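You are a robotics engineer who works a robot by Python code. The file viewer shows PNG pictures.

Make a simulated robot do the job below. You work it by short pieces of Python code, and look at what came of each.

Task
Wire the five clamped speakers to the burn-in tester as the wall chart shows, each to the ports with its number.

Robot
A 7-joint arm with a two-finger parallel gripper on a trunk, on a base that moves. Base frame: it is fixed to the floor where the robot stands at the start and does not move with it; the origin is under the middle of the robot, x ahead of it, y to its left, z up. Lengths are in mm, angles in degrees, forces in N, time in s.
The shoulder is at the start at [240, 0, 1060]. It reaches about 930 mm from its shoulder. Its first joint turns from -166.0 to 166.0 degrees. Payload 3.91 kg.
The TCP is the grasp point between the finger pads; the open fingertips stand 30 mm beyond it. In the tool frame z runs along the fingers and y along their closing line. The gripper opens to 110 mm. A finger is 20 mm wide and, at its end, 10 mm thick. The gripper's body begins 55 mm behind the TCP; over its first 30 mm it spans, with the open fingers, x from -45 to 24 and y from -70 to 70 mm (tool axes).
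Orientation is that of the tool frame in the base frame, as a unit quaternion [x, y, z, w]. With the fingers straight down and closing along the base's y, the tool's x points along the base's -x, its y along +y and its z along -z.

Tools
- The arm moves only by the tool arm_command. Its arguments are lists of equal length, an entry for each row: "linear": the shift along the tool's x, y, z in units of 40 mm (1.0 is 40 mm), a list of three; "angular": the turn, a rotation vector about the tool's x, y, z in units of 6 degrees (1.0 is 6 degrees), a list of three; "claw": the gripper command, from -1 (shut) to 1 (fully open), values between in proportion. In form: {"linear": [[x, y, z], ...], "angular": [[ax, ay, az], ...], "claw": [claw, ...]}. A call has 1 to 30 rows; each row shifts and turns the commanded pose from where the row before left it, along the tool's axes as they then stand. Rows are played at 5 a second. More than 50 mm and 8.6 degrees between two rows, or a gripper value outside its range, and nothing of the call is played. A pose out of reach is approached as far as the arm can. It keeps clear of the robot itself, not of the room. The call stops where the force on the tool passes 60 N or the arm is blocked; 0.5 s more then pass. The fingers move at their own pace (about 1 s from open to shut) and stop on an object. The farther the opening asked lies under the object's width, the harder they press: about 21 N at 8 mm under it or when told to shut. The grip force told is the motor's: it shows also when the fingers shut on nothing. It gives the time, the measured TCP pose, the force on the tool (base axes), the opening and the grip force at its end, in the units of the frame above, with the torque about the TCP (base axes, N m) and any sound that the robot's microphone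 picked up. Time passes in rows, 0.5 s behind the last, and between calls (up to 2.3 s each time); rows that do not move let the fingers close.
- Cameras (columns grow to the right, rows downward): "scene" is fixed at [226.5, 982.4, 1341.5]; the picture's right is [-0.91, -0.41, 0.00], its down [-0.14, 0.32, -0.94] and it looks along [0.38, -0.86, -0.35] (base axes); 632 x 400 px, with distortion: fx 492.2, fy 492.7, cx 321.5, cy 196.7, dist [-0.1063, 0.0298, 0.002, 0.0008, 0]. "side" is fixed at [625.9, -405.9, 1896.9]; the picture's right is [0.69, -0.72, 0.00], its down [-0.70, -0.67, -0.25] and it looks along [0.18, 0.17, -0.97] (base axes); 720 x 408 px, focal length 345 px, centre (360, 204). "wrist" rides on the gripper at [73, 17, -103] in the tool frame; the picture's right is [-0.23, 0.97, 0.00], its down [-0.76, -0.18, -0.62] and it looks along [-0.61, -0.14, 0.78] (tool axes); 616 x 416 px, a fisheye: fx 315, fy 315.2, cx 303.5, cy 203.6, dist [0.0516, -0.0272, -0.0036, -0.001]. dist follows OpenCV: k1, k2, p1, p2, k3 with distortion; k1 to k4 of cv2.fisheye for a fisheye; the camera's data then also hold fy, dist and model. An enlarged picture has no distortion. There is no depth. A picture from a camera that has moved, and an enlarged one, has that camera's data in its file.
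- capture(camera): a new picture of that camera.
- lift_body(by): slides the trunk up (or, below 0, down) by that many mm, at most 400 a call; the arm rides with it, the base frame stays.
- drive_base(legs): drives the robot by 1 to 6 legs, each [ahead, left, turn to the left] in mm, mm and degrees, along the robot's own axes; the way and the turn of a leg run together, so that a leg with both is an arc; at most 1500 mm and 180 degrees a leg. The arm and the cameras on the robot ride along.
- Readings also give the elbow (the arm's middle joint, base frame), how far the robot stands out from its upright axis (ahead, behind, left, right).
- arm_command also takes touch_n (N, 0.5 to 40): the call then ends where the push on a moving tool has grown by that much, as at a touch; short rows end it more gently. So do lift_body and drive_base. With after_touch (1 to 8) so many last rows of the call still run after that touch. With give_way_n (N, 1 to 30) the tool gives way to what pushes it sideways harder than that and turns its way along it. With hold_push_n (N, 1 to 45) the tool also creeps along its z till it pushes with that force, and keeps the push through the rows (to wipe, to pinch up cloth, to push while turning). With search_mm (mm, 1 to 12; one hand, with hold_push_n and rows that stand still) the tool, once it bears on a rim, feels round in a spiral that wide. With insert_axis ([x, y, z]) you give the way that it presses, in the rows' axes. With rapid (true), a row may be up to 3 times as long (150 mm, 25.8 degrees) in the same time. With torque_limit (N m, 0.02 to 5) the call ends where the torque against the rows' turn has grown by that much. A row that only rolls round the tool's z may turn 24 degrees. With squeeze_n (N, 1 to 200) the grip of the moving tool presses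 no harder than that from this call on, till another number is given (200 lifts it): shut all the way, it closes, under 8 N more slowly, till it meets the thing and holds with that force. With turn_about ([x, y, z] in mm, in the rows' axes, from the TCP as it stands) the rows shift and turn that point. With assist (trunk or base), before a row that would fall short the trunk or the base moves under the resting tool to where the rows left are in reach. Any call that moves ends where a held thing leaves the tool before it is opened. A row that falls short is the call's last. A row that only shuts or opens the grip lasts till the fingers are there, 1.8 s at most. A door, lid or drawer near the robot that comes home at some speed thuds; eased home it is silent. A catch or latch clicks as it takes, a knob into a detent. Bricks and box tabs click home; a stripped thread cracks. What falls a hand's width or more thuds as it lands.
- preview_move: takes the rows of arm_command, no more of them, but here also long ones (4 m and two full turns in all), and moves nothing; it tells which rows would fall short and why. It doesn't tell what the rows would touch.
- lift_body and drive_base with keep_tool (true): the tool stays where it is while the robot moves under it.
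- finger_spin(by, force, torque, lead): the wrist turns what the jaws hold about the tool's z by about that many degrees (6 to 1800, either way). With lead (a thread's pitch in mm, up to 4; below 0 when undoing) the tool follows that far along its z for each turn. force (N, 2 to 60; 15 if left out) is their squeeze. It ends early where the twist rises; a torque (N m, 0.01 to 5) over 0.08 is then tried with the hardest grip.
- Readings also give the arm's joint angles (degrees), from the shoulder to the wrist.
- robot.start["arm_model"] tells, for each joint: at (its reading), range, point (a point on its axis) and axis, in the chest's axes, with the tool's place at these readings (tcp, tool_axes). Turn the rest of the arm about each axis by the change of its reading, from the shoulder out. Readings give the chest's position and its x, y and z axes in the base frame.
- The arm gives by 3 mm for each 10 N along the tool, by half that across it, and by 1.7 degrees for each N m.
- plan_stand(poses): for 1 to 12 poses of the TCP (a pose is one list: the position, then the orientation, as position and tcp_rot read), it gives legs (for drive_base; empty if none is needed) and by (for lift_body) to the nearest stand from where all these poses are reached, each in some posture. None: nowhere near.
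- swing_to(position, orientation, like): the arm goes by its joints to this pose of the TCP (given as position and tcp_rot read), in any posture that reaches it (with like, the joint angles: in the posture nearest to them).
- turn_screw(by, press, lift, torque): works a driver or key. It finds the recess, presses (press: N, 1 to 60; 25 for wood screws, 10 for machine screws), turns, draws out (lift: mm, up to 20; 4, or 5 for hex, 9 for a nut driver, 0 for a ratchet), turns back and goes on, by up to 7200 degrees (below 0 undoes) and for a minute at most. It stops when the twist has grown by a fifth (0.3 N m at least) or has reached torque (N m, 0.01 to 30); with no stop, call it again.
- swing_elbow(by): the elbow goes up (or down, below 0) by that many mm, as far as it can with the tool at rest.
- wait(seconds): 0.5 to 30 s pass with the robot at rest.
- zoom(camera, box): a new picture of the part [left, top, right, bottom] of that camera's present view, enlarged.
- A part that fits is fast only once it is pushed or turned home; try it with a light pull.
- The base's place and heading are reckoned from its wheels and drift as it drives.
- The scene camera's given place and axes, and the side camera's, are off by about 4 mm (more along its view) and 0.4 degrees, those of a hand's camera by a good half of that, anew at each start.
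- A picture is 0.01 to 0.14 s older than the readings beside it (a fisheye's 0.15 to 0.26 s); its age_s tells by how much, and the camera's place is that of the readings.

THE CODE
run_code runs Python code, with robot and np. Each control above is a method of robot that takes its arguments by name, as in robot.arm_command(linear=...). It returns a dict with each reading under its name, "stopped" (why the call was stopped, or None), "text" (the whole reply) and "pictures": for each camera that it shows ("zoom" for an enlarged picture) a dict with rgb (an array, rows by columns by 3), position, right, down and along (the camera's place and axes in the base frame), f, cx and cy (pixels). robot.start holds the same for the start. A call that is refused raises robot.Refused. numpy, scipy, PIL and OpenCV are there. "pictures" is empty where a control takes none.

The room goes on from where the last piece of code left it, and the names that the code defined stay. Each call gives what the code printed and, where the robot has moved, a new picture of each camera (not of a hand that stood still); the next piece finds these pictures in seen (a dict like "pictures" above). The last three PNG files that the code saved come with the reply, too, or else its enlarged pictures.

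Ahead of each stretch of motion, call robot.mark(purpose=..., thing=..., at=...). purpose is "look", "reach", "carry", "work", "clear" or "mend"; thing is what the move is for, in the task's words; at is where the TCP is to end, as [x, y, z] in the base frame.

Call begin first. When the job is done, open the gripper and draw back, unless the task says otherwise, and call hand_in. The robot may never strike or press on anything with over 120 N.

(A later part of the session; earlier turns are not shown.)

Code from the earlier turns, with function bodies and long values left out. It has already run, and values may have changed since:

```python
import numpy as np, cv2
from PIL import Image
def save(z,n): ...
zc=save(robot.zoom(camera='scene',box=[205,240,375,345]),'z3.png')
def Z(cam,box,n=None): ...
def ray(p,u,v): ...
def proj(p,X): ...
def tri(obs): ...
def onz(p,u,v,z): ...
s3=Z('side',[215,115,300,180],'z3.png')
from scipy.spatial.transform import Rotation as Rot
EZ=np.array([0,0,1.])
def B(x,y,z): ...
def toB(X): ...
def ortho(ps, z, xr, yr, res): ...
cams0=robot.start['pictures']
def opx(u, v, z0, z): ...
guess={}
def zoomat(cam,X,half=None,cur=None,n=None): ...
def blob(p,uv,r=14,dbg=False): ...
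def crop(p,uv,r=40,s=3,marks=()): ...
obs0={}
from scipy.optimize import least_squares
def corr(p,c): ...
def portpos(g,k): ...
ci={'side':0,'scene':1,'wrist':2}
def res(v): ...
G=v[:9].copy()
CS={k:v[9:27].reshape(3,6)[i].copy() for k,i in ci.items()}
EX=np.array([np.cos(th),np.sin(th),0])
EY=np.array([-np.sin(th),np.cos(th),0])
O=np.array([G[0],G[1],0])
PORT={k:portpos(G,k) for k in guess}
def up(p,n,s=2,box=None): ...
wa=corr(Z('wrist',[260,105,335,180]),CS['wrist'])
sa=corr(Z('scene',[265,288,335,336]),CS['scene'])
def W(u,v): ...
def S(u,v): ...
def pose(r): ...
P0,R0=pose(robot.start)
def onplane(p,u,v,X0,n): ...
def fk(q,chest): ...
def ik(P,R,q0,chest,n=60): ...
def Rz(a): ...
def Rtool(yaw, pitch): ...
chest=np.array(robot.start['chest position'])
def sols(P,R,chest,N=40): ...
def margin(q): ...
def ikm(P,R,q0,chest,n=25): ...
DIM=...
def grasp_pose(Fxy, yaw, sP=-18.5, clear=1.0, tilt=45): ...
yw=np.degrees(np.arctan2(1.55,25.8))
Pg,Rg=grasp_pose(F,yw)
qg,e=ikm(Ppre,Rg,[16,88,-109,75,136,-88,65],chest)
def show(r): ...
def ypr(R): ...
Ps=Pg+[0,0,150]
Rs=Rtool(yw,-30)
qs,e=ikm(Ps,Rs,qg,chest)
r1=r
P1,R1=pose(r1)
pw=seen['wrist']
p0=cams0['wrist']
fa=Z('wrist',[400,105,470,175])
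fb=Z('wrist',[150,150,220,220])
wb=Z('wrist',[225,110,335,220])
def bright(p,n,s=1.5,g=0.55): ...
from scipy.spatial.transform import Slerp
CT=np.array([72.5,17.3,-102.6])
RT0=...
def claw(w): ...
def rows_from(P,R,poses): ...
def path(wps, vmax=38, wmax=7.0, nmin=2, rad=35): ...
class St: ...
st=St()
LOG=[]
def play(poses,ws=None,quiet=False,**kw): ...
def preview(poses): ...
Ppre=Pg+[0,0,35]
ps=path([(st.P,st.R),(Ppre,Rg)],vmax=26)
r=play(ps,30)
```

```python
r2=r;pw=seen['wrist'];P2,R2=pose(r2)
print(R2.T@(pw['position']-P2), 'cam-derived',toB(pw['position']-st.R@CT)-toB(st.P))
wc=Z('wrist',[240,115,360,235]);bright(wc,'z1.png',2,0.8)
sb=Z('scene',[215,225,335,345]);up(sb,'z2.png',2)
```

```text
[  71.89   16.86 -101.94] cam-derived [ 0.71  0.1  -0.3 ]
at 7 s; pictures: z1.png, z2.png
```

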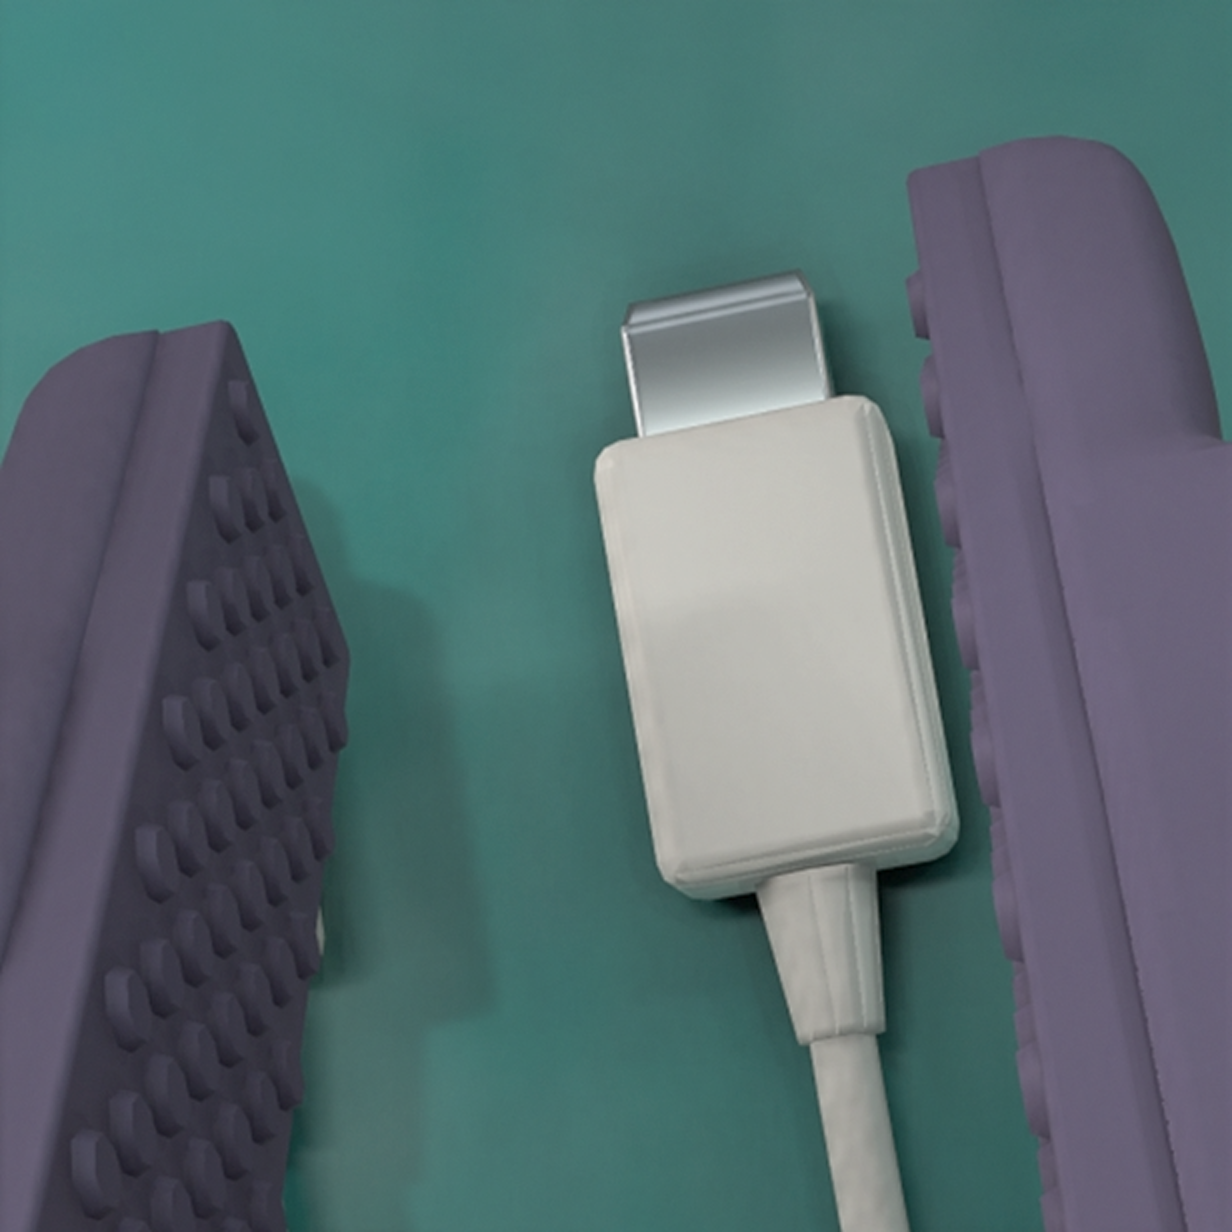

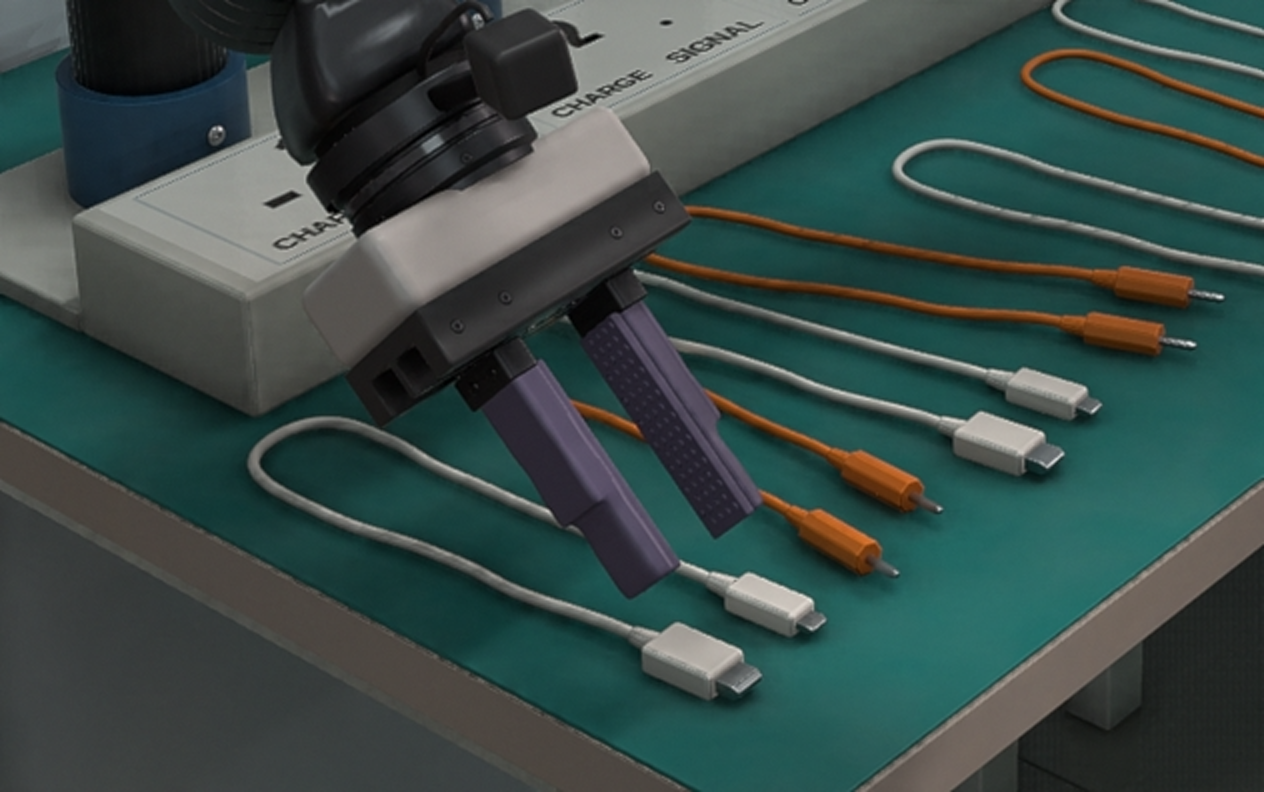

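```python
def meanR(Rs,w=None): return Rot.from_matrix(Rs).mean(weights=w).as_matrix()
def toolest(r,pw):
    P,R=pose(r);Rc=np.stack([pw['right'],pw['down'],pw['along']],1)@RT0.T
    Rm=meanR([R,Rot.from_matrix(Rc).as_matrix()]);return (P+pw['position']-Rm@CT)/2,Rm
def wcam(p,P,R,m):
    q=dict(p);Rm=R@Rot.from_rotvec(np.radians(m[3:6])).as_matrix()@RT0
    q['position']=P+R@(CT+m[:3]);q['right'],q['down'],q['along']=Rm.T;return q
VIEWS=[toolest(robot.start,cams0['wrist']),toolest(r1,wb),toolest(r2,wc)]
def px(u,v,s): return ((u+.5)/s-.5,(v+.5)/s-.5)
fing=[(fa,109.9,1,10,px(191,204,1.5)),(fa,109.9,1,-10,px(191,612,1.5)),(fb,109.9,-1,10,px(498,217,1.5)),(fb,109.9,-1,-10,px(691,568,1.5)),
      (wc,30.2,1,10,px(906,171,2)),(wc,30.2,-1,10,px(230,318,2)),(wc,30.2,-1,-10,px(351,655,2))]
wa_raw=dict(wa)
def Wp(u,v): return W(u,v)[1:]
sa_raw=dict(sa)
for k in('position','right','down','along'): sa_raw[k]=cams0['scene'][k]
free=[[('scene',sa_raw,px(481,710,2)),(0,wa,Wp(973,193)),(1,wb,px(1041,162,2)),(2,wc,px(800,271,2))],
      [('scene',sa_raw,px(541,664,2)),(0,wa,Wp(868,195)),(1,wb,px(919,185,2)),(2,wc,px(630,305,2))],
      [('scene',sa_raw,px(670,549,2)),(0,wa,Wp(588,218)),(1,wb,px(598,286,2))],
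      [('scene',sa_raw,px(704,522,2)),(0,wa,Wp(519,218)),(1,wb,px(520,300,2))],
      [('scene',sa_raw,px(881,406,2)),(0,wa,Wp(207,192)),(1,wb,px(161,318,2)),('side',s3,(213,376))],
      [('scene',zc,(261,304)),('side',s3,(227,230)),(0,wa,Wp(921,590)),(1,wb,px(1083,715,2)),(2,wc,px(843,1040,2))],
      [('scene',zc,(304,273)),('side',s3,(260,282)),(0,wa,Wp(574,598)),(1,wb,px(664,793,2))]]
def dpose(PR,d): return PR[0]+d[:3],Rot.from_rotvec(np.radians(d[3:])).as_matrix()@PR[1]
I3=np.eye(3)
def res2(v):
    g=v[:9];cs=v[9:21].reshape(2,6);m=v[21:27];b,hw,tz=v[27:30];nv=len(VIEWS);dv=v[30:30+6*nv].reshape(-1,6);F=v[30+6*nv:].reshape(-1,3);r=[]
    def cam(c,p):
        if c=='wrist': c=0
        return corr(p,cs[ci[c]]) if isinstance(c,str) else wcam(p,*dpose(VIEWS[c],dv[c]),m)
    for (c,k),(p,uv) in obs0.items(): r+=list((proj(cam(c,p),portpos(g,k))[0]-uv)/0.3)
    for f,ob in zip(F,free):
        for c,p,uv in ob: r+=list((proj(cam(c,p),f)[0]-uv)/1.2)
    for p,w,sg,x,uv in fing: r+=list((proj(wcam(p,np.zeros(3),I3,m),[x/10*hw,sg*(w/2+b),tz])[0]-uv)/1.2)
    for i in range(2): r+=list(cs[i,:3]/3.5)+list(cs[i,3:]/0.3)
    r+=list(m[:3]/2.2)+list(m[3:]/0.2)+[(g[6]-140)/0.1,(b-0.5)/0.5,(hw-10)/0.3,(tz-30)/0.3]
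    for d in dv: r+=list(d[:3]/0.35)+list(d[3:]/0.08)
    return np.array(r)
v0=np.r_[G,CS['side'],CS['scene'],np.zeros(6),0.5,10,30,np.zeros(18),np.ravel([tri([(p,*uv) for c,p,uv in ob])[0] for ob in free])]
sol=least_squares(res2,v0);v=sol.x;sd=np.sqrt(np.diag(np.linalg.inv(sol.jac.T@sol.jac)))
print('G',v[:9],sd[:9]);print(v[9:21].reshape(2,6));print('mount',v[21:27],sd[21:27],'finger',v[27:30]);print(v[30:48].reshape(3,6))
for f in v[48:].reshape(-1,3): print(toB(f))
print(np.sqrt(np.mean(sol.fun**2)),np.round(sol.fun[2*len(obs0):],1))
```

```text
G [878.9   81.02 -14.77 798.87 923.48 121.39 140.    32.99  13.48] [0.52 0.55 0.08 1.03 1.15 0.24 0.09 0.04 0.04]
[[ 2.09 -0.27 -4.53  0.02  0.13  0.03]
 [ 5.12  0.12 -0.79  0.07 -0.07  0.1 ]]
mount [ 0.03  0.7   2.75 -0.25 -0.32  0.06] [0.29 0.22 0.37 0.07 0.11 0.05] finger [ 0.74  9.67 29.98]
[[-0.76 -0.26 -0.03 -0.12  0.19 -0.02]
 [ 2.15  0.6  -0.52  0.11 -0.36 -0.01]
 [-1.46 -0.34  0.6  -0.02  0.1   0.  ]]
[-292.6   107.86  753.96]
[-292.17   97.16  754.16]
[-288.43   68.13  753.73]
[-288.23   61.08  753.84]
[-291.22   29.28  755.76]
[-245.68  105.15  753.78]
[-243.7    67.06  753.64]
0.9026646015635889 [ 0.2 -0.8 -0.1 -1.5  0.4  1.7  0.2 -0.6 -1.5  0.2  0.3 -1.3  0.2  2.2 -0.8 -1.4 -0.4 -0.2 -0.8 -0.2  0.6 -0.2  0.2 -0.1 -0.5  0.1  0.6 -0.1  0.6 -0.1 -0.2
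  0.   0.4  0.3 -0.4  0.  -0.5  0.7 -0.1 -1.2  0.1  0.1 -0.  -0.9 -0.4  0.4  0.3  0.2  0.3 -0.9 -0.7  0.2  0.4 -0.3 -0.1 -0.8 -0.1  1.2  0.2  1.  -0.2 -1.4
  0.2 -0.3  0.2 -0.1 -0.1  0.6  0.6 -0.1 -1.3  0.1  0.4  0.1  1.5  0.  -0.2  0.2 -0.2  0.3  0.   0.3  1.2 -1.3 -1.6  0.3 -0.   0.5 -1.1 -0.1 -2.2 -0.7 -0.1
 -1.5  2.3 -0.3  6.1  1.7 -1.5  1.3 -4.6 -0.2 -4.2 -1.   1.7 -0.2  1.3  0. ]
at 7 s; pictures: none, as the robot has not moved
```

```python
def mk(sm=0.2,sp=0.35,sr=0.08):
  def f(v):
    r=res2(v);nv=len(VIEWS);n=6*nv
    r[-n:]=(r[-n:].reshape(-1,6)*np.r_[[0.35/sp]*3,[0.08/sr]*3]).ravel()
    r[-n-7:-n-4]*=0.2/sm
    return r
  return f
for a in [(3,0.35,0.08),(0.25,1.5,0.3),(0.25,5,1)]:
    sol=least_squares(mk(*a),v0);v=sol.x;sd=np.sqrt(np.diag(np.linalg.inv(sol.jac.T@sol.jac)))
    print(a,2*sol.cost);print('G',v[:9]);print(v[9:21].reshape(2,6));print('mount',v[21:27],sd[21:27],'finger',v[27:30]);print(v[30:48].reshape(3,6));print(toB(v[48:51]))
for rr,p in((robot.start,cams0['wrist']),(r1,wb),(r2,wc)):
    P,R=pose(rr);pf,Rf,_,_=fk(np.array(rr['joint angles']),np.array(rr['chest position']));print(pf-P,np.degrees(Rot.from_matrix(Rf@R.T).as_rotvec()))
```

```text
(3, 0.35, 0.08) 152.78121145459255
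G [879.21  81.03 -14.76 799.48 924.22 121.26 139.99  32.99  13.48]
[[ 1.47  0.03 -4.08  0.01  0.08  0.03]
 [ 4.72  0.21 -1.05  0.06 -0.13  0.1 ]]
mount [ 0.33  0.66  2.83 -0.27 -0.44  0.06] [0.34 0.24 0.38 0.08 0.13 0.05] finger [ 0.75  9.68 29.94]
[[-0.81 -0.22 -0.04 -0.15  0.23 -0.02]
 [ 2.12  0.59 -0.49  0.1  -0.36 -0.01]
 [-1.37 -0.37  0.59 -0.02  0.1   0.  ]]
[-292.28  107.91  754.25]
(0.25, 1.5, 0.3) 48.6742636306971
G [878.88  81.2  -14.72 799.64 924.44 121.26 140.02  33.    13.48]
[[ 1.25 -0.03 -3.69  0.01  0.07  0.07]
 [ 3.36  0.17 -1.15  0.05 -0.15  0.15]]
mount [-0.31  0.72  2.5  -0.25 -0.17  0.07] [0.44 0.37 0.44 0.12 0.18 0.07] finger [ 0.75  9.66 29.93]
[[-1.79 -0.35  0.61 -0.11 -0.03  0.05]
 [ 2.48  0.65 -1.55  0.05 -0.31 -0.03]
 [-1.54 -0.33  1.82 -0.02  0.12 -0.09]]
[-292.9   107.85  754.44]
(0.25, 5, 1) 37.461072184500416
G [877.65  80.95 -14.73 801.17 926.02 121.21 140.01  33.    13.48]
[[-0.28 -0.15 -2.23  0.    0.06  0.07]
 [ 1.92  0.01 -0.01  0.05 -0.18  0.15]]
mount [-0.59  0.78  2.41 -0.23 -0.06  0.08] [0.51 0.41 0.47 0.13 0.21 0.07] finger [ 0.74  9.65 29.94]
[[-3.32 -0.58  2.09 -0.09 -0.17  0.07]
 [ 2.42  1.29 -1.   -0.26 -0.02 -0.07]
 [-2.44 -0.43  3.47 -0.18  0.26 -0.2 ]]
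[-294.01  107.34  755.85]
[ 0.7  -1.13  2.33] [-0.05 -0.02 -0.02]
[-0.24 -0.09  0.93] [ 0.06 -0.02 -0.05]
[-0.41 -0.44 -0.34] [-0.05  0.01 -0.11]
at 7 s; pictures: none, as the robot has not moved
```

```python
r3=robot.wait(seconds=0.5);show(r3);print(r3['text'])
wd=Z('wrist',[240,115,360,235]);print(wd['age_s'],wc['age_s'],wb['age_s'])
def shift(a,b,box):
    x0,y0,x1,y1=box;A=a['rgb'][y0:y1,x0:x1].mean(2).astype(np.float32);Bq=b['rgb'][y0:y1,x0:x1].mean(2).astype(np.float32)
    Wm=np.eye(2,3,dtype=np.float32);cv2.findTransformECC(A,Bq,Wm,cv2.MOTION_TRANSLATION);return Wm[:,2]
print(shift(wc,wd,(280,110,440,300)),shift(wc,wd,(30,140,180,400)))
P3,R3=toolest(r3,wd);print(toB(P3)-toB(st.P),toB(VIEWS[2][0])-toB(st.P))
```

```text
t 7.2 stop None B [-250.9  103.9  816.9] yaw/pitch/roll [  3.26 -44.75  -0.37] F [0.1, 0.4, 0.0] w 30.2 0.0 q [ 17  85 -99  75 129 -96  69]
t: 7.2
position: [662.4, 244.8, 816.9]
tcp_rot: [0.091, 0.92, 0.035, -0.379]
contact_force: [0.1, 0.4, 0.0]
mean force: [0.17, 0.04, 0.19]
ft_torque: [-0.03, 0.03, -0.02]
gripper_width: 30.2
gripper_force: 0.0
joint angles: [16.7, 84.9, -99.0, 75.4, 129.2, -96.5, 69.2]
elbow: [593.2, -70.1, 1022.8]
trunk travel left (down, up): [-575.0, 107.0]
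robot x, y, heading: [2.1, 2.8, -0.0]
stands out: [866.0, 340.0, 340.0, 340.0]
chest position: [139.6, -0.1, 1063.0]
chest axes: [[1.0, 0.0, 0.0], [0.0, 1.0, 0.0], [0.0, 0.0, 1.0]]
0.253 0.242 0.244
[ -8.72 -13.27] [-0.04 -0.1 ]
[ 1.37 -0.87  0.62] [ 1.09 -0.23  0.17]
at 7 s; pictures: scene, wrist, side, 084_zoom.png
```

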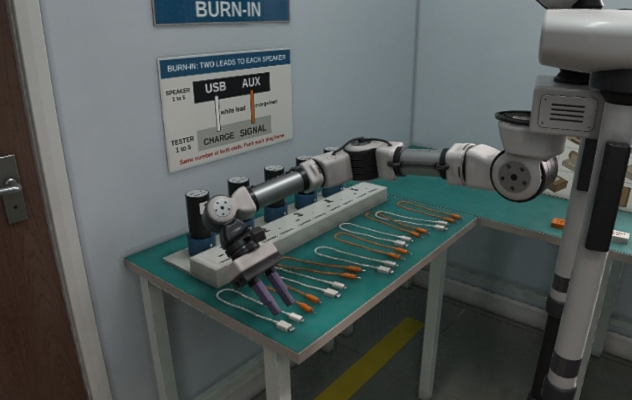

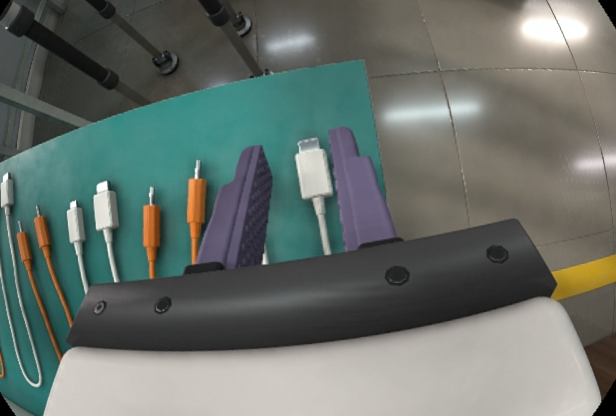

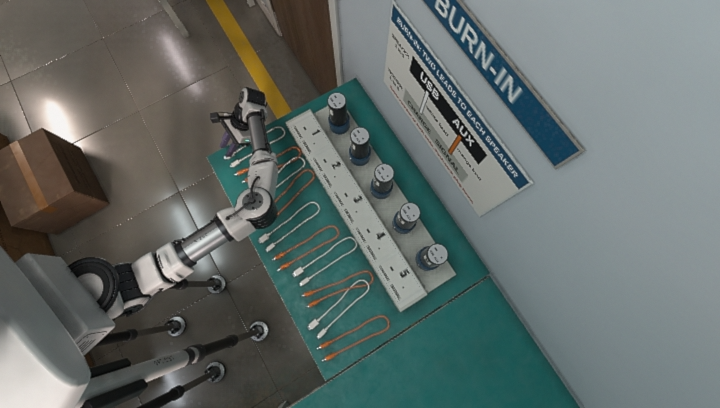

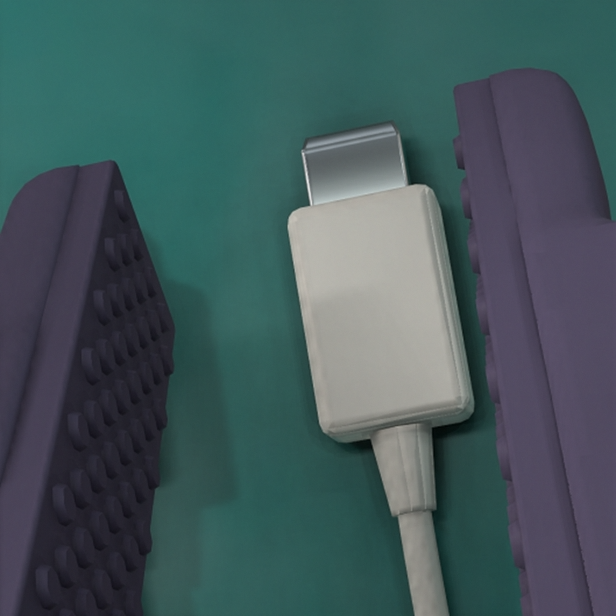

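```python
VIEWS[2]=(P3,R3)
free[0][3]=(2,wd,(391.2,122.0));free[1][3]=(2,wd,(306.0,139.2));free[5][4]=(2,wd,(416.5,513.5))
def f2(v):
    r=res2(v);r[-12:-6]*=np.r_[[0.35/5]*3,[0.08/1]*3];r[-18:-12]*=0.7;r[-6:]*=0.7;return r
sol=least_squares(f2,v0);v=sol.x;sd=np.sqrt(np.diag(np.linalg.inv(sol.jac.T@sol.jac)))
print(2*sol.cost,'G',v[:9],sd[:5]);print(v[9:21].reshape(2,6));print('mount',v[21:27],sd[21:27],'finger',v[27:30]);print(v[30:48].reshape(3,6))
G=v[:9].copy();CS['side'],CS['scene']=v[9:15].copy(),v[15:21].copy();MT=v[21:27].copy();DV=v[30:48].reshape(3,6).copy()
def setG():
    global EX,EY,O,PORT
    th=np.radians(G[2]);EX=np.array([np.cos(th),np.sin(th),0]);EY=np.array([-np.sin(th),np.cos(th),0]);O=np.array([G[0],G[1],0]);PORT={k:portpos(G,k) for k in guess}
setG()
for f in v[48:].reshape(-1,3): print(toB(f))
# plug model: frame x = towards tip, y = width, z = thickness; origin at the body's front face
from scipy.spatial import ConvexHull
from scipy.ndimage import map_coordinates,gaussian_filter
def rbox(x0,x1,w,t,r):
    V=[]
    for x,sx in((x0,1),(x1,-1)):
        for sy in(1,-1):
            for sz in(1,-1):
                c=np.array([x+sx*r,sy*(w/2-r),sz*(t/2-r)])
                for d in[(1,0,0),(0,1,0),(0,0,1),(1,1,0),(1,0,1),(0,1,1),(1,1,1)]:
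                    d=np.array(d)*[-sx,sy,sz];V.append(c+r*d/np.linalg.norm(d))
    return np.array(V)
def ring(x,r,n=16,ph=0): a=np.arange(n)*2*np.pi/n+ph;return np.stack([np.full(n,x),r*np.cos(a),r*np.sin(a)],1)
def rect(x,w,t): return np.array([[x,a*w/2,b*t/2] for a in(1,-1) for b in(1,-1)])
def parts(kind,d=None):
    d=d or DIM[kind]
    if kind=='J':
        R=d['w']/2/np.cos(np.pi/8)
        body=np.vstack([ring(0,R,8,np.pi/8),ring(-d['L']+1,R,8,np.pi/8),ring(-d['L'],R-0.8,8,np.pi/8)])
        met=np.vstack([ring(0,d['mw']/2),ring(d['m']-d['cl'],d['mw']/2),ring(d['m'],d['mw']/2-d['cw'])])
    else:
        body=rbox(-d['L'],0,d['w'],d['t'],d['r'])
        met=np.vstack([rect(0,d['mw'],d['mt']),rect(d['m']-d['cl'],d['mw'],d['mt']),rect(d['m'],d['mw']-2*d['cw'],max(d['mt']-2*d['ct'],0.1))])
    sr=np.vstack([ring(-d['L'],3.6),ring(-d['L']-d['sr'],2.6)])
    return [body,met,sr]
DIM['A'].update(cl=1.8,cw=0.6,ct=1.8,r=1.5,sr=10,m=10);DIM['C'].update(cl=1.5,cw=0.6,ct=0.9,r=1.5,sr=10);DIM['J'].update(cl=1.5,cw=0.9,ct=0,r=0,sr=10,m=14)
def hulls(p,kind,P,R,d=None):
    out=[]
    for V in parts(kind,d):
        uv=proj(p,P+V@R.T);h=ConvexHull(uv).vertices;out.append((uv[h],h))
    return out
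def draw(p,items,s=2,g=0.8,box=None):
    im=cv2.resize((255*(p['rgb']/255.)**g).astype(np.uint8),None,fx=s,fy=s,interpolation=cv2.INTER_CUBIC)
    for it in items:
        polys=[h for h,_ in hulls(p,*it)] if isinstance(it,tuple) else [proj(p,it)]
        for h in polys: cv2.polylines(im,[np.round(((h+.5)*s-.5)*16).astype(np.int32)],True,(255,0,60),1,cv2.LINE_AA,4)
    if box is not None:
        x0,y0,x1,y1=[int(max(0,b*s)) for b in box];im=im[y0:y1,x0:x1]
    return im
def edgepts(p,kind,P,R,d=None,step=5,rng_=8,use=(0,1,2),mask=None):
    H=hulls(p,kind,P,R,d);img=gaussian_filter(p['rgb'].astype(float),(0.8,0.8,0));out=[];hh,ww=img.shape[:2]
    for j,(uv,idx) in enumerate(H):
        if j not in use: continue
        for i in range(len(uv)):
            a,b=uv[i],uv[(i+1)%len(uv)];L=np.linalg.norm(b-a)
            if L<3: continue
            n=np.array([b[1]-a[1],a[0]-b[0]])/L
            for t in (np.arange(max(1,int(L/step)))+.5)/max(1,int(L/step)):
                q=a+t*(b-a)
                if not(rng_<q[0]<ww-rng_ and rng_<q[1]<hh-rng_): continue
                if any(cv2.pointPolygonTest(H[k][0].astype(np.float32),(float(q[0]),float(q[1])),True)>-3 for k in range(3) if k!=j): continue
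                if mask is not None and mask[int(q[1]),int(q[0])]: continue
                ss=np.arange(-rng_,rng_+.01,0.25);xy=q+ss[:,None]*n
                c=np.stack([map_coordinates(img[...,k],[xy[:,1],xy[:,0]],order=1) for k in range(3)],1)
                gm=np.linalg.norm(c[4:]-c[:-4],axis=1);k=np.argmax(gm*np.exp(-0.5*(ss[2:-2]/(rng_*1.0))**2))
                if gm[k]<6: continue
                lo,hi=max(0,k-4),min(len(gm),k+5);wv=np.clip(gm[lo:hi]-0.5*gm[k],0,None);so=(wv*ss[2:-2][lo:hi]).sum()/wv.sum()
                out.append((j,idx[i],idx[(i+1)%len(uv)],q+so*n))
    return out
def edgeres(p,kind,P,R,E,d=None):
    U=[proj(p,P+V@R.T) for V in parts(kind,d)]
    a=np.array([U[j][i] for j,i,k,q in E]);b=np.array([U[j][k] for j,i,k,q in E]);q=np.array([e[3] for e in E])
    t=(b-a)/np.linalg.norm(b-a,axis=1)[:,None];return t[:,1]*(q-a)[:,0]-t[:,0]*(q-a)[:,1]
def lying(x,y,yaw,z): return B(x,y,z),Rz(G[2]+yaw+180)
def purple(p,k=9):
    im=gaussian_filter(p['rgb'].astype(float),(1.5,1.5,0));m=(im[...,2]>im[...,1]*1.13+1)&(im[...,0]>im[...,1]*0.98)
    m=cv2.morphologyEx(m.astype(np.uint8),cv2.MORPH_OPEN,np.ones((5,5)))
    return cv2.dilate(m,np.ones((k,k)))>0
cams_fit=[wcam(wa,*dpose(VIEWS[0],DV[0]),MT),wcam(wb,*dpose(VIEWS[1],DV[1]),MT),wcam(wd,*dpose(VIEWS[2],DV[2]),MT),corr(sa_raw,CS['scene'])]
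init={'A':(-283,102.6,3.5),'C':(-281.5,65,3),'J':(-277.5,28,-5)}
for kind in 'ACJ':
    keys={'A':['w','t','L','m','mw','mt','cl','ct','cw','r','sr'],'C':['w','t','L','m','mw','mt','cl','ct','cw','r','sr'],'J':['w','L','m','mw','cl','cw','sr']}[kind]
    cs_=[c for i,c in enumerate(cams_fit) if kind=='A' or i!=2]
    x=np.r_[init[kind],750+DIM[kind]['t']/2,[DIM[kind][k] for k in keys],np.zeros(2*len(cs_))];x0=x.copy();nk=len(keys)
    def un(x):
        d=dict(DIM[kind]);d.update(zip(keys,x[4:4+nk]));cc=[]
        for c,o in zip(cs_,x[4+nk:].reshape(-1,2)): q=dict(c);q['cx']=c['cx']+o[0];q['cy']=c['cy']+o[1];cc.append(q)
        return lying(*x[:4]),d,cc
    for rg in(10,6,4,3):
        PR,d,cc=un(x);Es=[edgepts(c,kind,*PR,d,step=3,rng_=rg) for c in cc]
        def f(x):
            PR,d,cc=un(x);return np.r_[np.concatenate([edgeres(c,kind,*PR,E,d) for c,E in zip(cc,Es)]),(x-x0)[4:4+nk]/0.5,x[4+nk:]/1.0]
        x=least_squares(f,x,loss='soft_l1',f_scale=0.7).x
    print(kind,x[:4],dict(zip(keys,np.round(x[4:4+nk],2).tolist())),x[4+nk:])
    PR,d,cc=un(x)
    if kind=='A': Image.fromarray(draw(cc[2],[(kind,*PR,d)],2)).save('z1.png');xA=x.copy();itA=(kind,*PR,d)
    if kind=='C': itC=(kind,*PR,d)
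    if kind=='J': Image.fromarray(draw(cc[-1],[(kind,*PR,d),itA,itC],2)).save('z2.png')
```

```text
49.328972506448096 G [879.71  80.9  -14.75 799.95 924.69 121.23 139.99  32.99  13.48] [0.66 0.68 0.1  1.14 1.28]
[[ 1.8  -0.09 -3.68  0.01  0.07  0.04]
 [ 5.25 -0.11 -0.68  0.06 -0.13  0.11]]
mount [-0.31  0.9   2.45 -0.19 -0.17  0.1 ] [0.32 0.27 0.39 0.08 0.13 0.06] finger [ 0.76  9.66 29.87]
[[-0.37 -0.42  0.32 -0.08 -0.03  0.03]
 [ 3.67  0.73 -1.5  -0.01 -0.26 -0.01]
 [ 0.19  0.42 -0.22  0.02 -0.02 -0.07]]
[-292.84  107.02  755.  ]
[-292.42   96.35  755.23]
[-288.42   67.41  754.39]
[-288.23   60.37  754.5 ]
[-291.19   28.61  756.39]
[-245.63  104.43  754.24]
[-243.82   66.43  754.42]
A [-283.97  102.13    3.23  754.83] {'w': 18.05, 't': 9.67, 'L': 28.15, 'm': 8.49, 'mw': 11.73, 'mt': 4.77, 'cl': 2.01, 'ct': 2.34, 'cw': 0.48, 'r': 1.92, 'sr': 9.8} [-0.05 -3.09 -0.55 -0.28  0.46  1.47  0.79  0.57]
C [-282.     64.13    3.26  754.24] {'w': 12.99, 't': 8.67, 'L': 27.93, 'm': 6.33, 'mw': 7.94, 'mt': 2.61, 'cl': 1.52, 'ct': 1.26, 'cw': 0.42, 'r': 1.78, 'sr': 10.0} [ 0.36 -1.05 -0.53  0.45 -0.39 -0.05]
J [-277.75   26.89   -6.58  756.17] {'w': 11.14, 'L': 28.01, 'm': 13.68, 'mw': 2.54, 'cl': 2.1, 'cw': 0.61, 'sr': 9.67} [ 0.61 -1.38 -0.38  0.62 -0.64 -0.1 ]
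at 7 s; pictures: z1.png, z2.png
```

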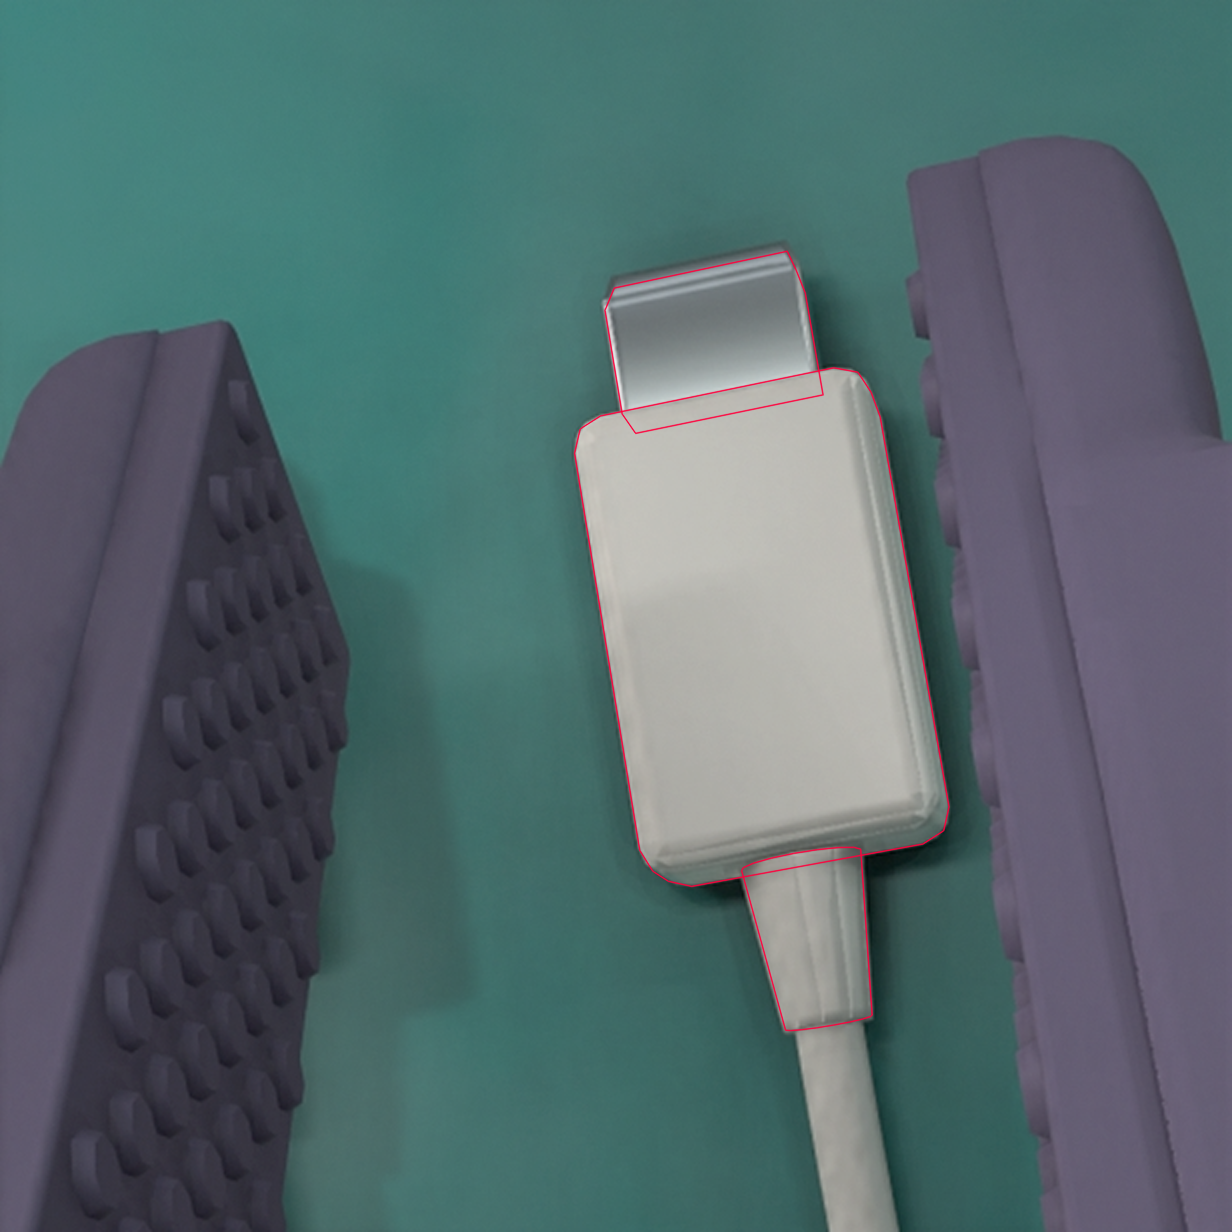

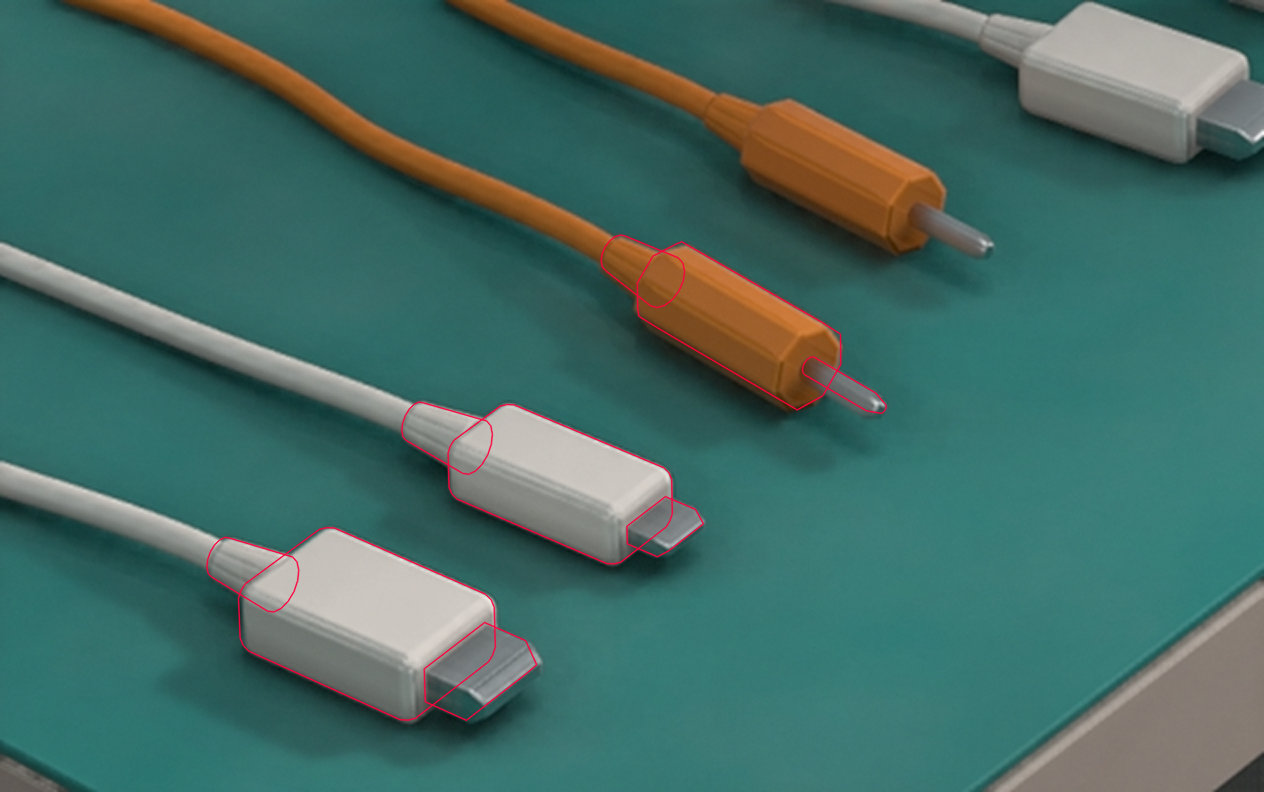

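```python
ZT=750.0
DIM['A'].update(w=18,t=10,L=28,m=9,mw=12,mt=5,cl=2,ct=1.6,cw=0.55,r=2,sr=10)
DIM['C'].update(w=13,t=9,L=28,m=6.5,mw=8.2,mt=3,cl=1.5,ct=1.0,cw=0.45,r=1.8,sr=10)
DIM['J'].update(w=11,t=11,L=28,m=14,mw=3.4,cl=1.8,cw=0.8,sr=10)
def fitlying(cams,kind,x0,rngs=(14,8,4,3),sz=0.7,use=(0,1,2)):
    x=np.r_[x0[:3],ZT+DIM[kind]['t']/2];z0=x[3]
    ms=[purple(c) for c in cams]
    for rg in rngs:
        Es=[edgepts(c,kind,*lying(*x),step=3,rng_=rg,mask=m,use=use) for c,m in zip(cams,ms)]
        f=lambda x:np.r_[np.concatenate([edgeres(c,kind,*lying(*x),E) for c,E in zip(cams,Es)])*0.35,(x[3]-z0)/sz]
        s=least_squares(f,x,loss='soft_l1',f_scale=0.4);x=s.x
    return x,np.median(np.abs(s.fun))/0.35,len(s.fun)
def wz(box):
    p=Z('wrist',box);Pa,Ra=toolest(st.r,p);st.Pa,st.Ra=Pa,Ra;return wcam(p,Pa,Ra,MT)
def tocmd(P,R):  # wanted actual pose -> commanded pose, by the present tracking offset
    return P-(st.Pa-st.P),(st.R@st.Ra.T)@R
st.r=r3
c=wz([240,115,360,235]);x,e,n=fitlying([c],'A',(-284,102,3.2));print(x,e,n)
Pg,Rg=grasp_pose(B(x[0],x[1],0),x[2],clear=1.2+x[3]-755);Pc,Rc=tocmd(Pg,Rg);print(toB(Pc)-toB(st.P),ypr(Rc))
robot.mark(purpose='reach',thing='white lead 1, USB-A plug',at=[float(a) for a in Pg])
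ps=path([(st.P,st.R),(Pc,Rc)],vmax=12);print(len(ps))
r=play(ps+[ps[-1]]*2,30)
if not r['stopped'] and abs(r['contact_force'][2])<6:
    r=play([ps[-1]]*3,0)
c=wz([240,105,360,225]);up(c,'z1.png',2)
sb=Z('scene',[240,275,325,340]);up(sb,'z2.png',2)
```

```text
[-283.74  101.59    3.28  754.21] 0.7463504852116748 319
[  0.28   1.12 -37.92] [  3.48 -45.2    0.45]
6
t 8.8 stop None B [-251.87  103.89  778.5 ] yaw/pitch/roll [  3.26 -45.31   0.18] F [0.9, -0.2, 0.3] w 30.2 0.2 q [  16   81 -100   73  126  -95   67]
  read-cmd [ 0.64 -0.44  0.43] [-0.17  0.14 -0.03]
t 10.0 stop None B [-251.87  103.89  778.6 ] yaw/pitch/roll [  3.26 -45.31   0.18] F [0.3, 0.5, 0.2] w 16.9 21.2 q [  16   81 -100   73  126  -95   67]
  read-cmd [ 0.64 -0.44  0.53] [-0.17  0.14 -0.03]
at 10 s; pictures: scene, wrist, side, z1.png, z2.png
```

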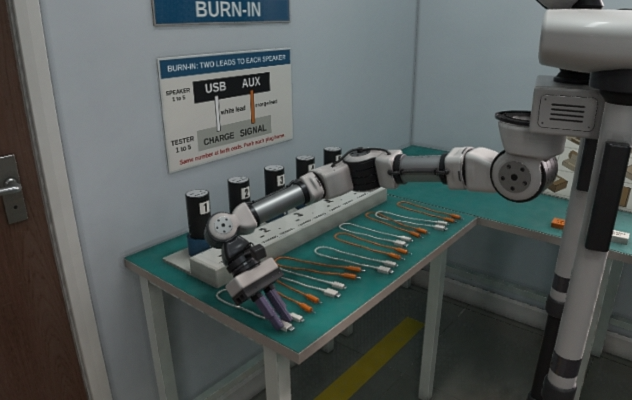

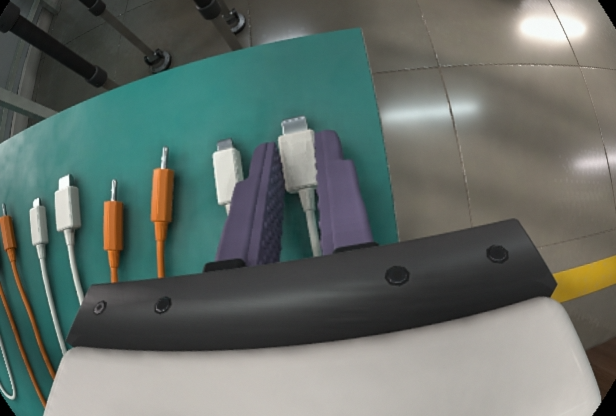

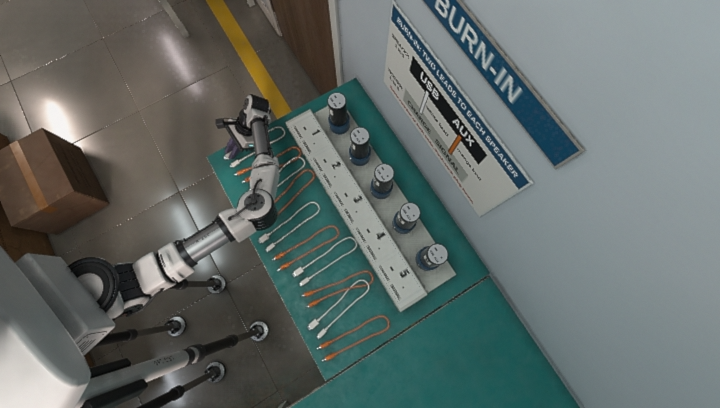

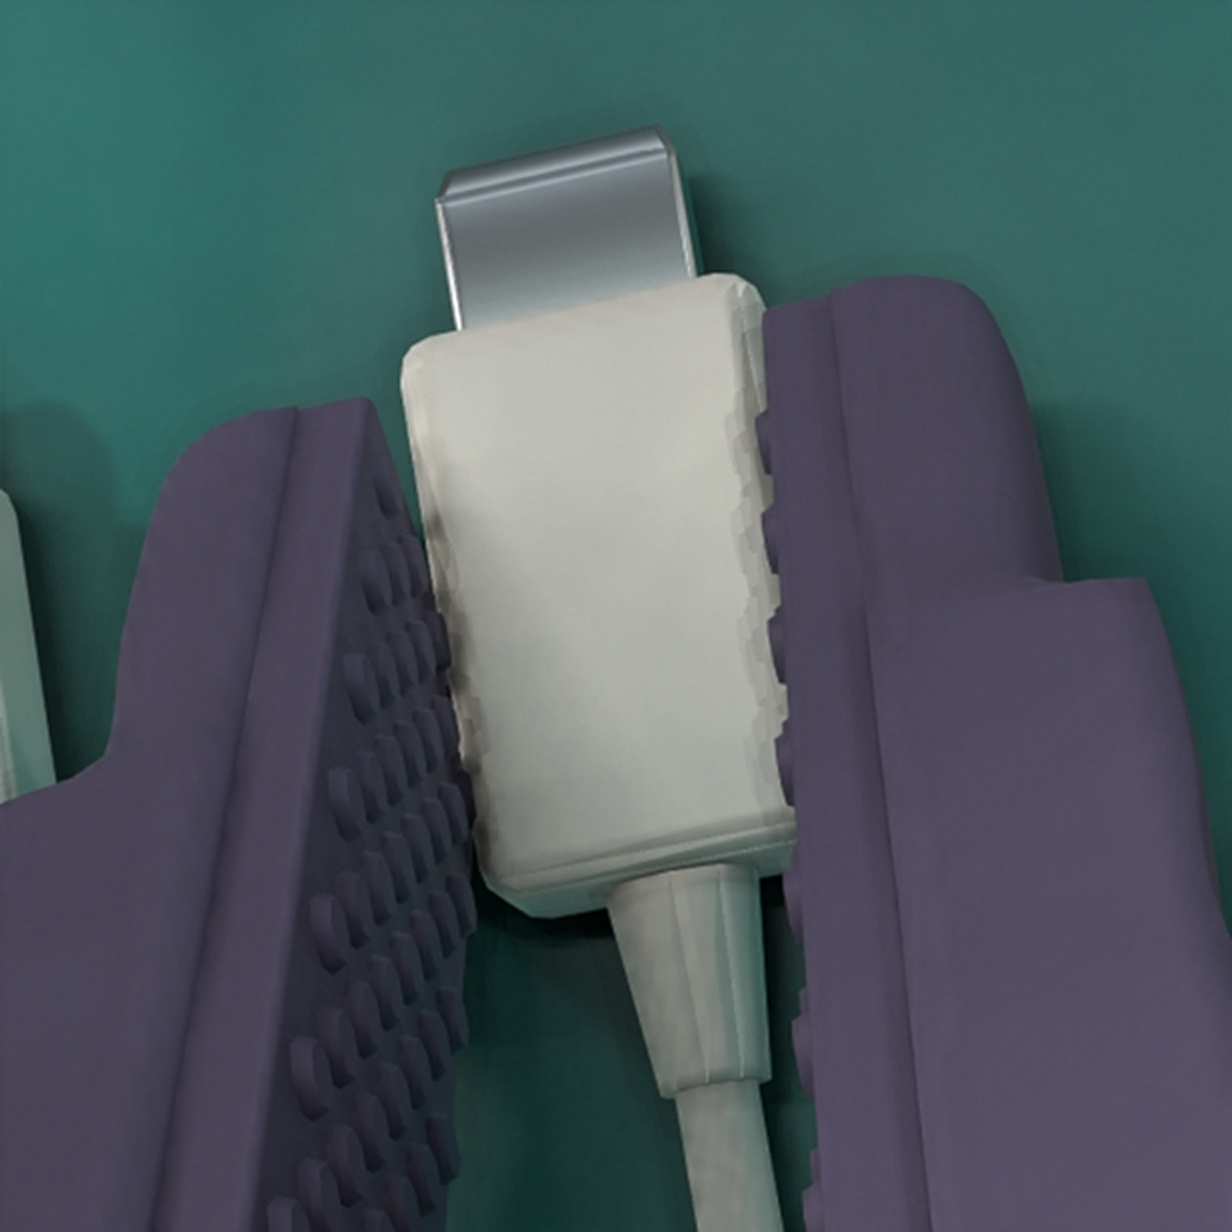

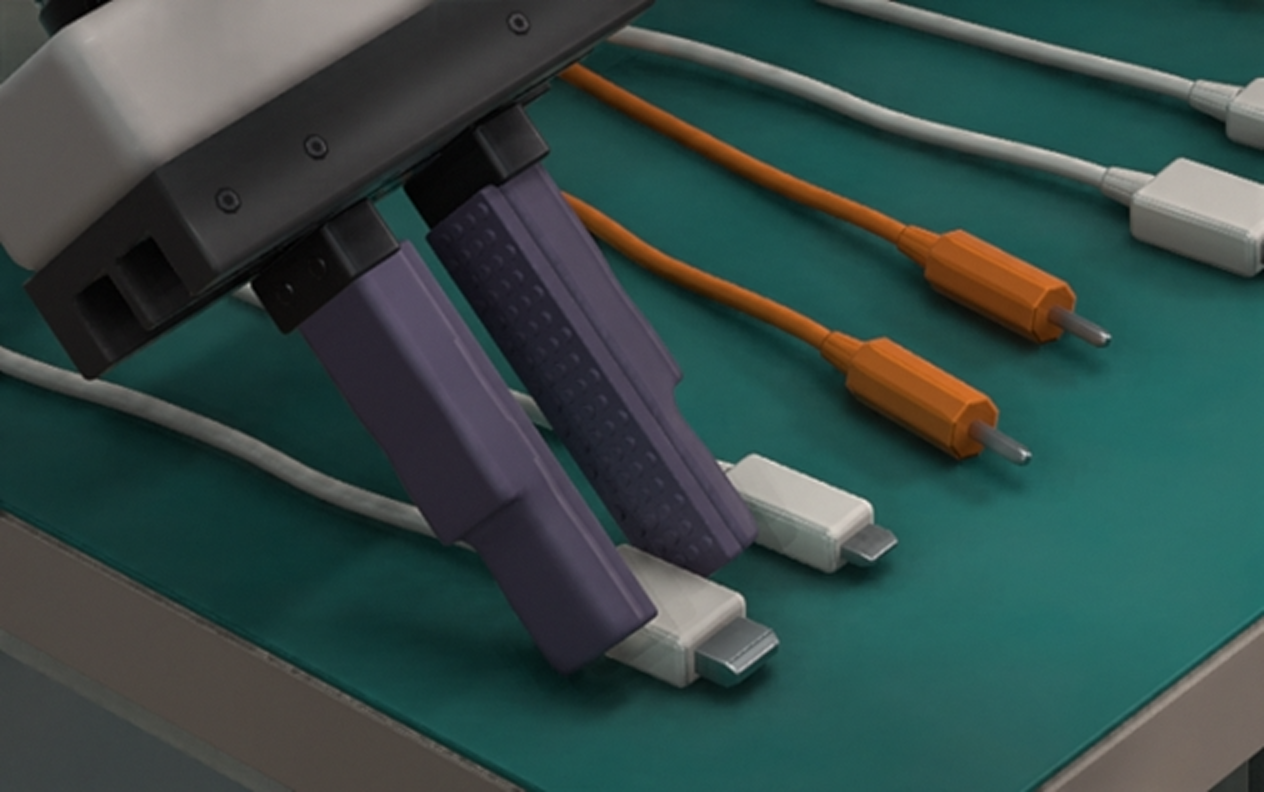

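```python
s45=np.sqrt(.5)
RH0=np.array([[s45,0,s45],[0,-1,0],[s45,0,-s45]]).T
def nominal_hand(kind,sP=-18.5,clear=1.0):
    return np.array([-10,0,30.])-sP*RH0[:,0]+(DIM[kind]['t']/2-clear)*RH0[:,2],RH0
def toolcam(p): return wcam(p,np.zeros(3),I3,MT)
def hp(kind,x):
    P,R=nominal_hand(kind);return P+R@x[:3],R@Rot.from_rotvec(np.radians(x[3:])).as_matrix()
def fithand(c,kind,x0=None,rngs=(14,8,4,3),sig=(2,0.5,0.8,1,3,1),use=(0,1,2),prior=None,extra=()):
    c=toolcam(c);x=np.zeros(6) if x0 is None else np.array(x0,float);pr=np.zeros(6) if prior is None else prior
    cs=[c]+list(extra);ms=[purple(k,11 if i==0 else 5) for i,k in enumerate(cs)]
    for rg in rngs:
        Es=[edgepts(k,kind,*hp(kind,x),step=3,rng_=rg,mask=m,use=use) for k,m in zip(cs,ms)]
        f=lambda x:np.r_[np.concatenate([edgeres(k,kind,*hp(kind,x),E) for k,E in zip(cs,Es)])*0.35,(x-pr)/sig]
        s=least_squares(f,x,loss='soft_l1',f_scale=0.4);x=s.x
    return x,np.median(np.abs(s.fun))/0.35,len(s.fun)
xh,e,n=fithand(c,'A');print(xh,e,n)
Image.fromarray(draw(toolcam(c),[('A',*hp('A',xh))],2)).save('z1.png')
def Rins(yaw=0): 
    return Rz(yaw)@np.stack([-EZ,-EY,-EX],1)
def tool_for(kind,xh,port,gap,yaw=0):
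    # gap: height of the tip above the port's face
    Ph,Rh=hp(kind,xh);Rp=Rins(yaw);R=Rp@Rh.T
    return port+EZ*(gap+DIM[kind]['m'])-R@Ph,R
Pi,Ri=tool_for('A',xh,PORT['C1'],5);print(toB(Pi),ypr(Ri))
def carry_path(Pi,Ri,zc,lift=45,drop=30):
    sl=Slerp([0,1],Rot.from_matrix([st.R,Ri]));Rt=lambda t:sl(t).as_matrix()
    A=st.P+[0,0,lift];D=Pi+[0,0,drop];M=A+(D-A)*0.45;M[2]=zc
    return path([(st.P,st.R),(A,Rt(0.03)),(M,Rt(0.55)),(D,Rt(1)),(Pi,Ri)],vmax=32,wmax=7,rad=45)
ps=carry_path(Pi,Ri,910);print(len(ps));preview(ps)
for P,R in ps: print(toB(P),ypr(R))
```

```text
[-0.84  0.16  0.14  3.77  9.87  1.12] 0.5045500652321313 250
[-18.27  31.1  849.4 ] [ 2.64 35.16  1.76]
16
every row is in reach
[-252.52  104.33  788.04] [  3.48 -44.67   0.46]
[-251.95  104.16  807.95] [  3.48 -43.4    0.48]
[-239.19  100.17  832.51] [  3.47 -37.59   0.56]
[-222.9    95.07  847.5 ] [  3.45 -31.05   0.64]
[-206.39   89.91  861.11] [  3.42 -24.5    0.72]
[-189.88   84.75  874.72] [  3.39 -17.96   0.8 ]
[-173.38   79.59  888.34] [  3.34 -11.42   0.89]
[-155.93   74.13  899.3 ] [ 3.29 -4.87  0.97]
[-136.23   67.97  903.92] [3.22 1.67 1.07]
[-114.26   61.11  902.17] [3.15 8.21 1.17]
[-90.96  53.82 896.66] [ 3.06 14.76  1.28]
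[-67.65  46.53 891.13] [ 2.95 21.3   1.41]
[-44.34  39.25 885.31] [ 2.82 27.84  1.56]
[-23.22  32.64 874.96] [ 2.68 33.77  1.72]
[-18.27  31.1  858.46] [ 2.64 35.16  1.76]
[-18.27  31.1  849.4 ] [ 2.64 35.16  1.76]
at 10 s; pictures: scene, wrist, side, z1.png
```

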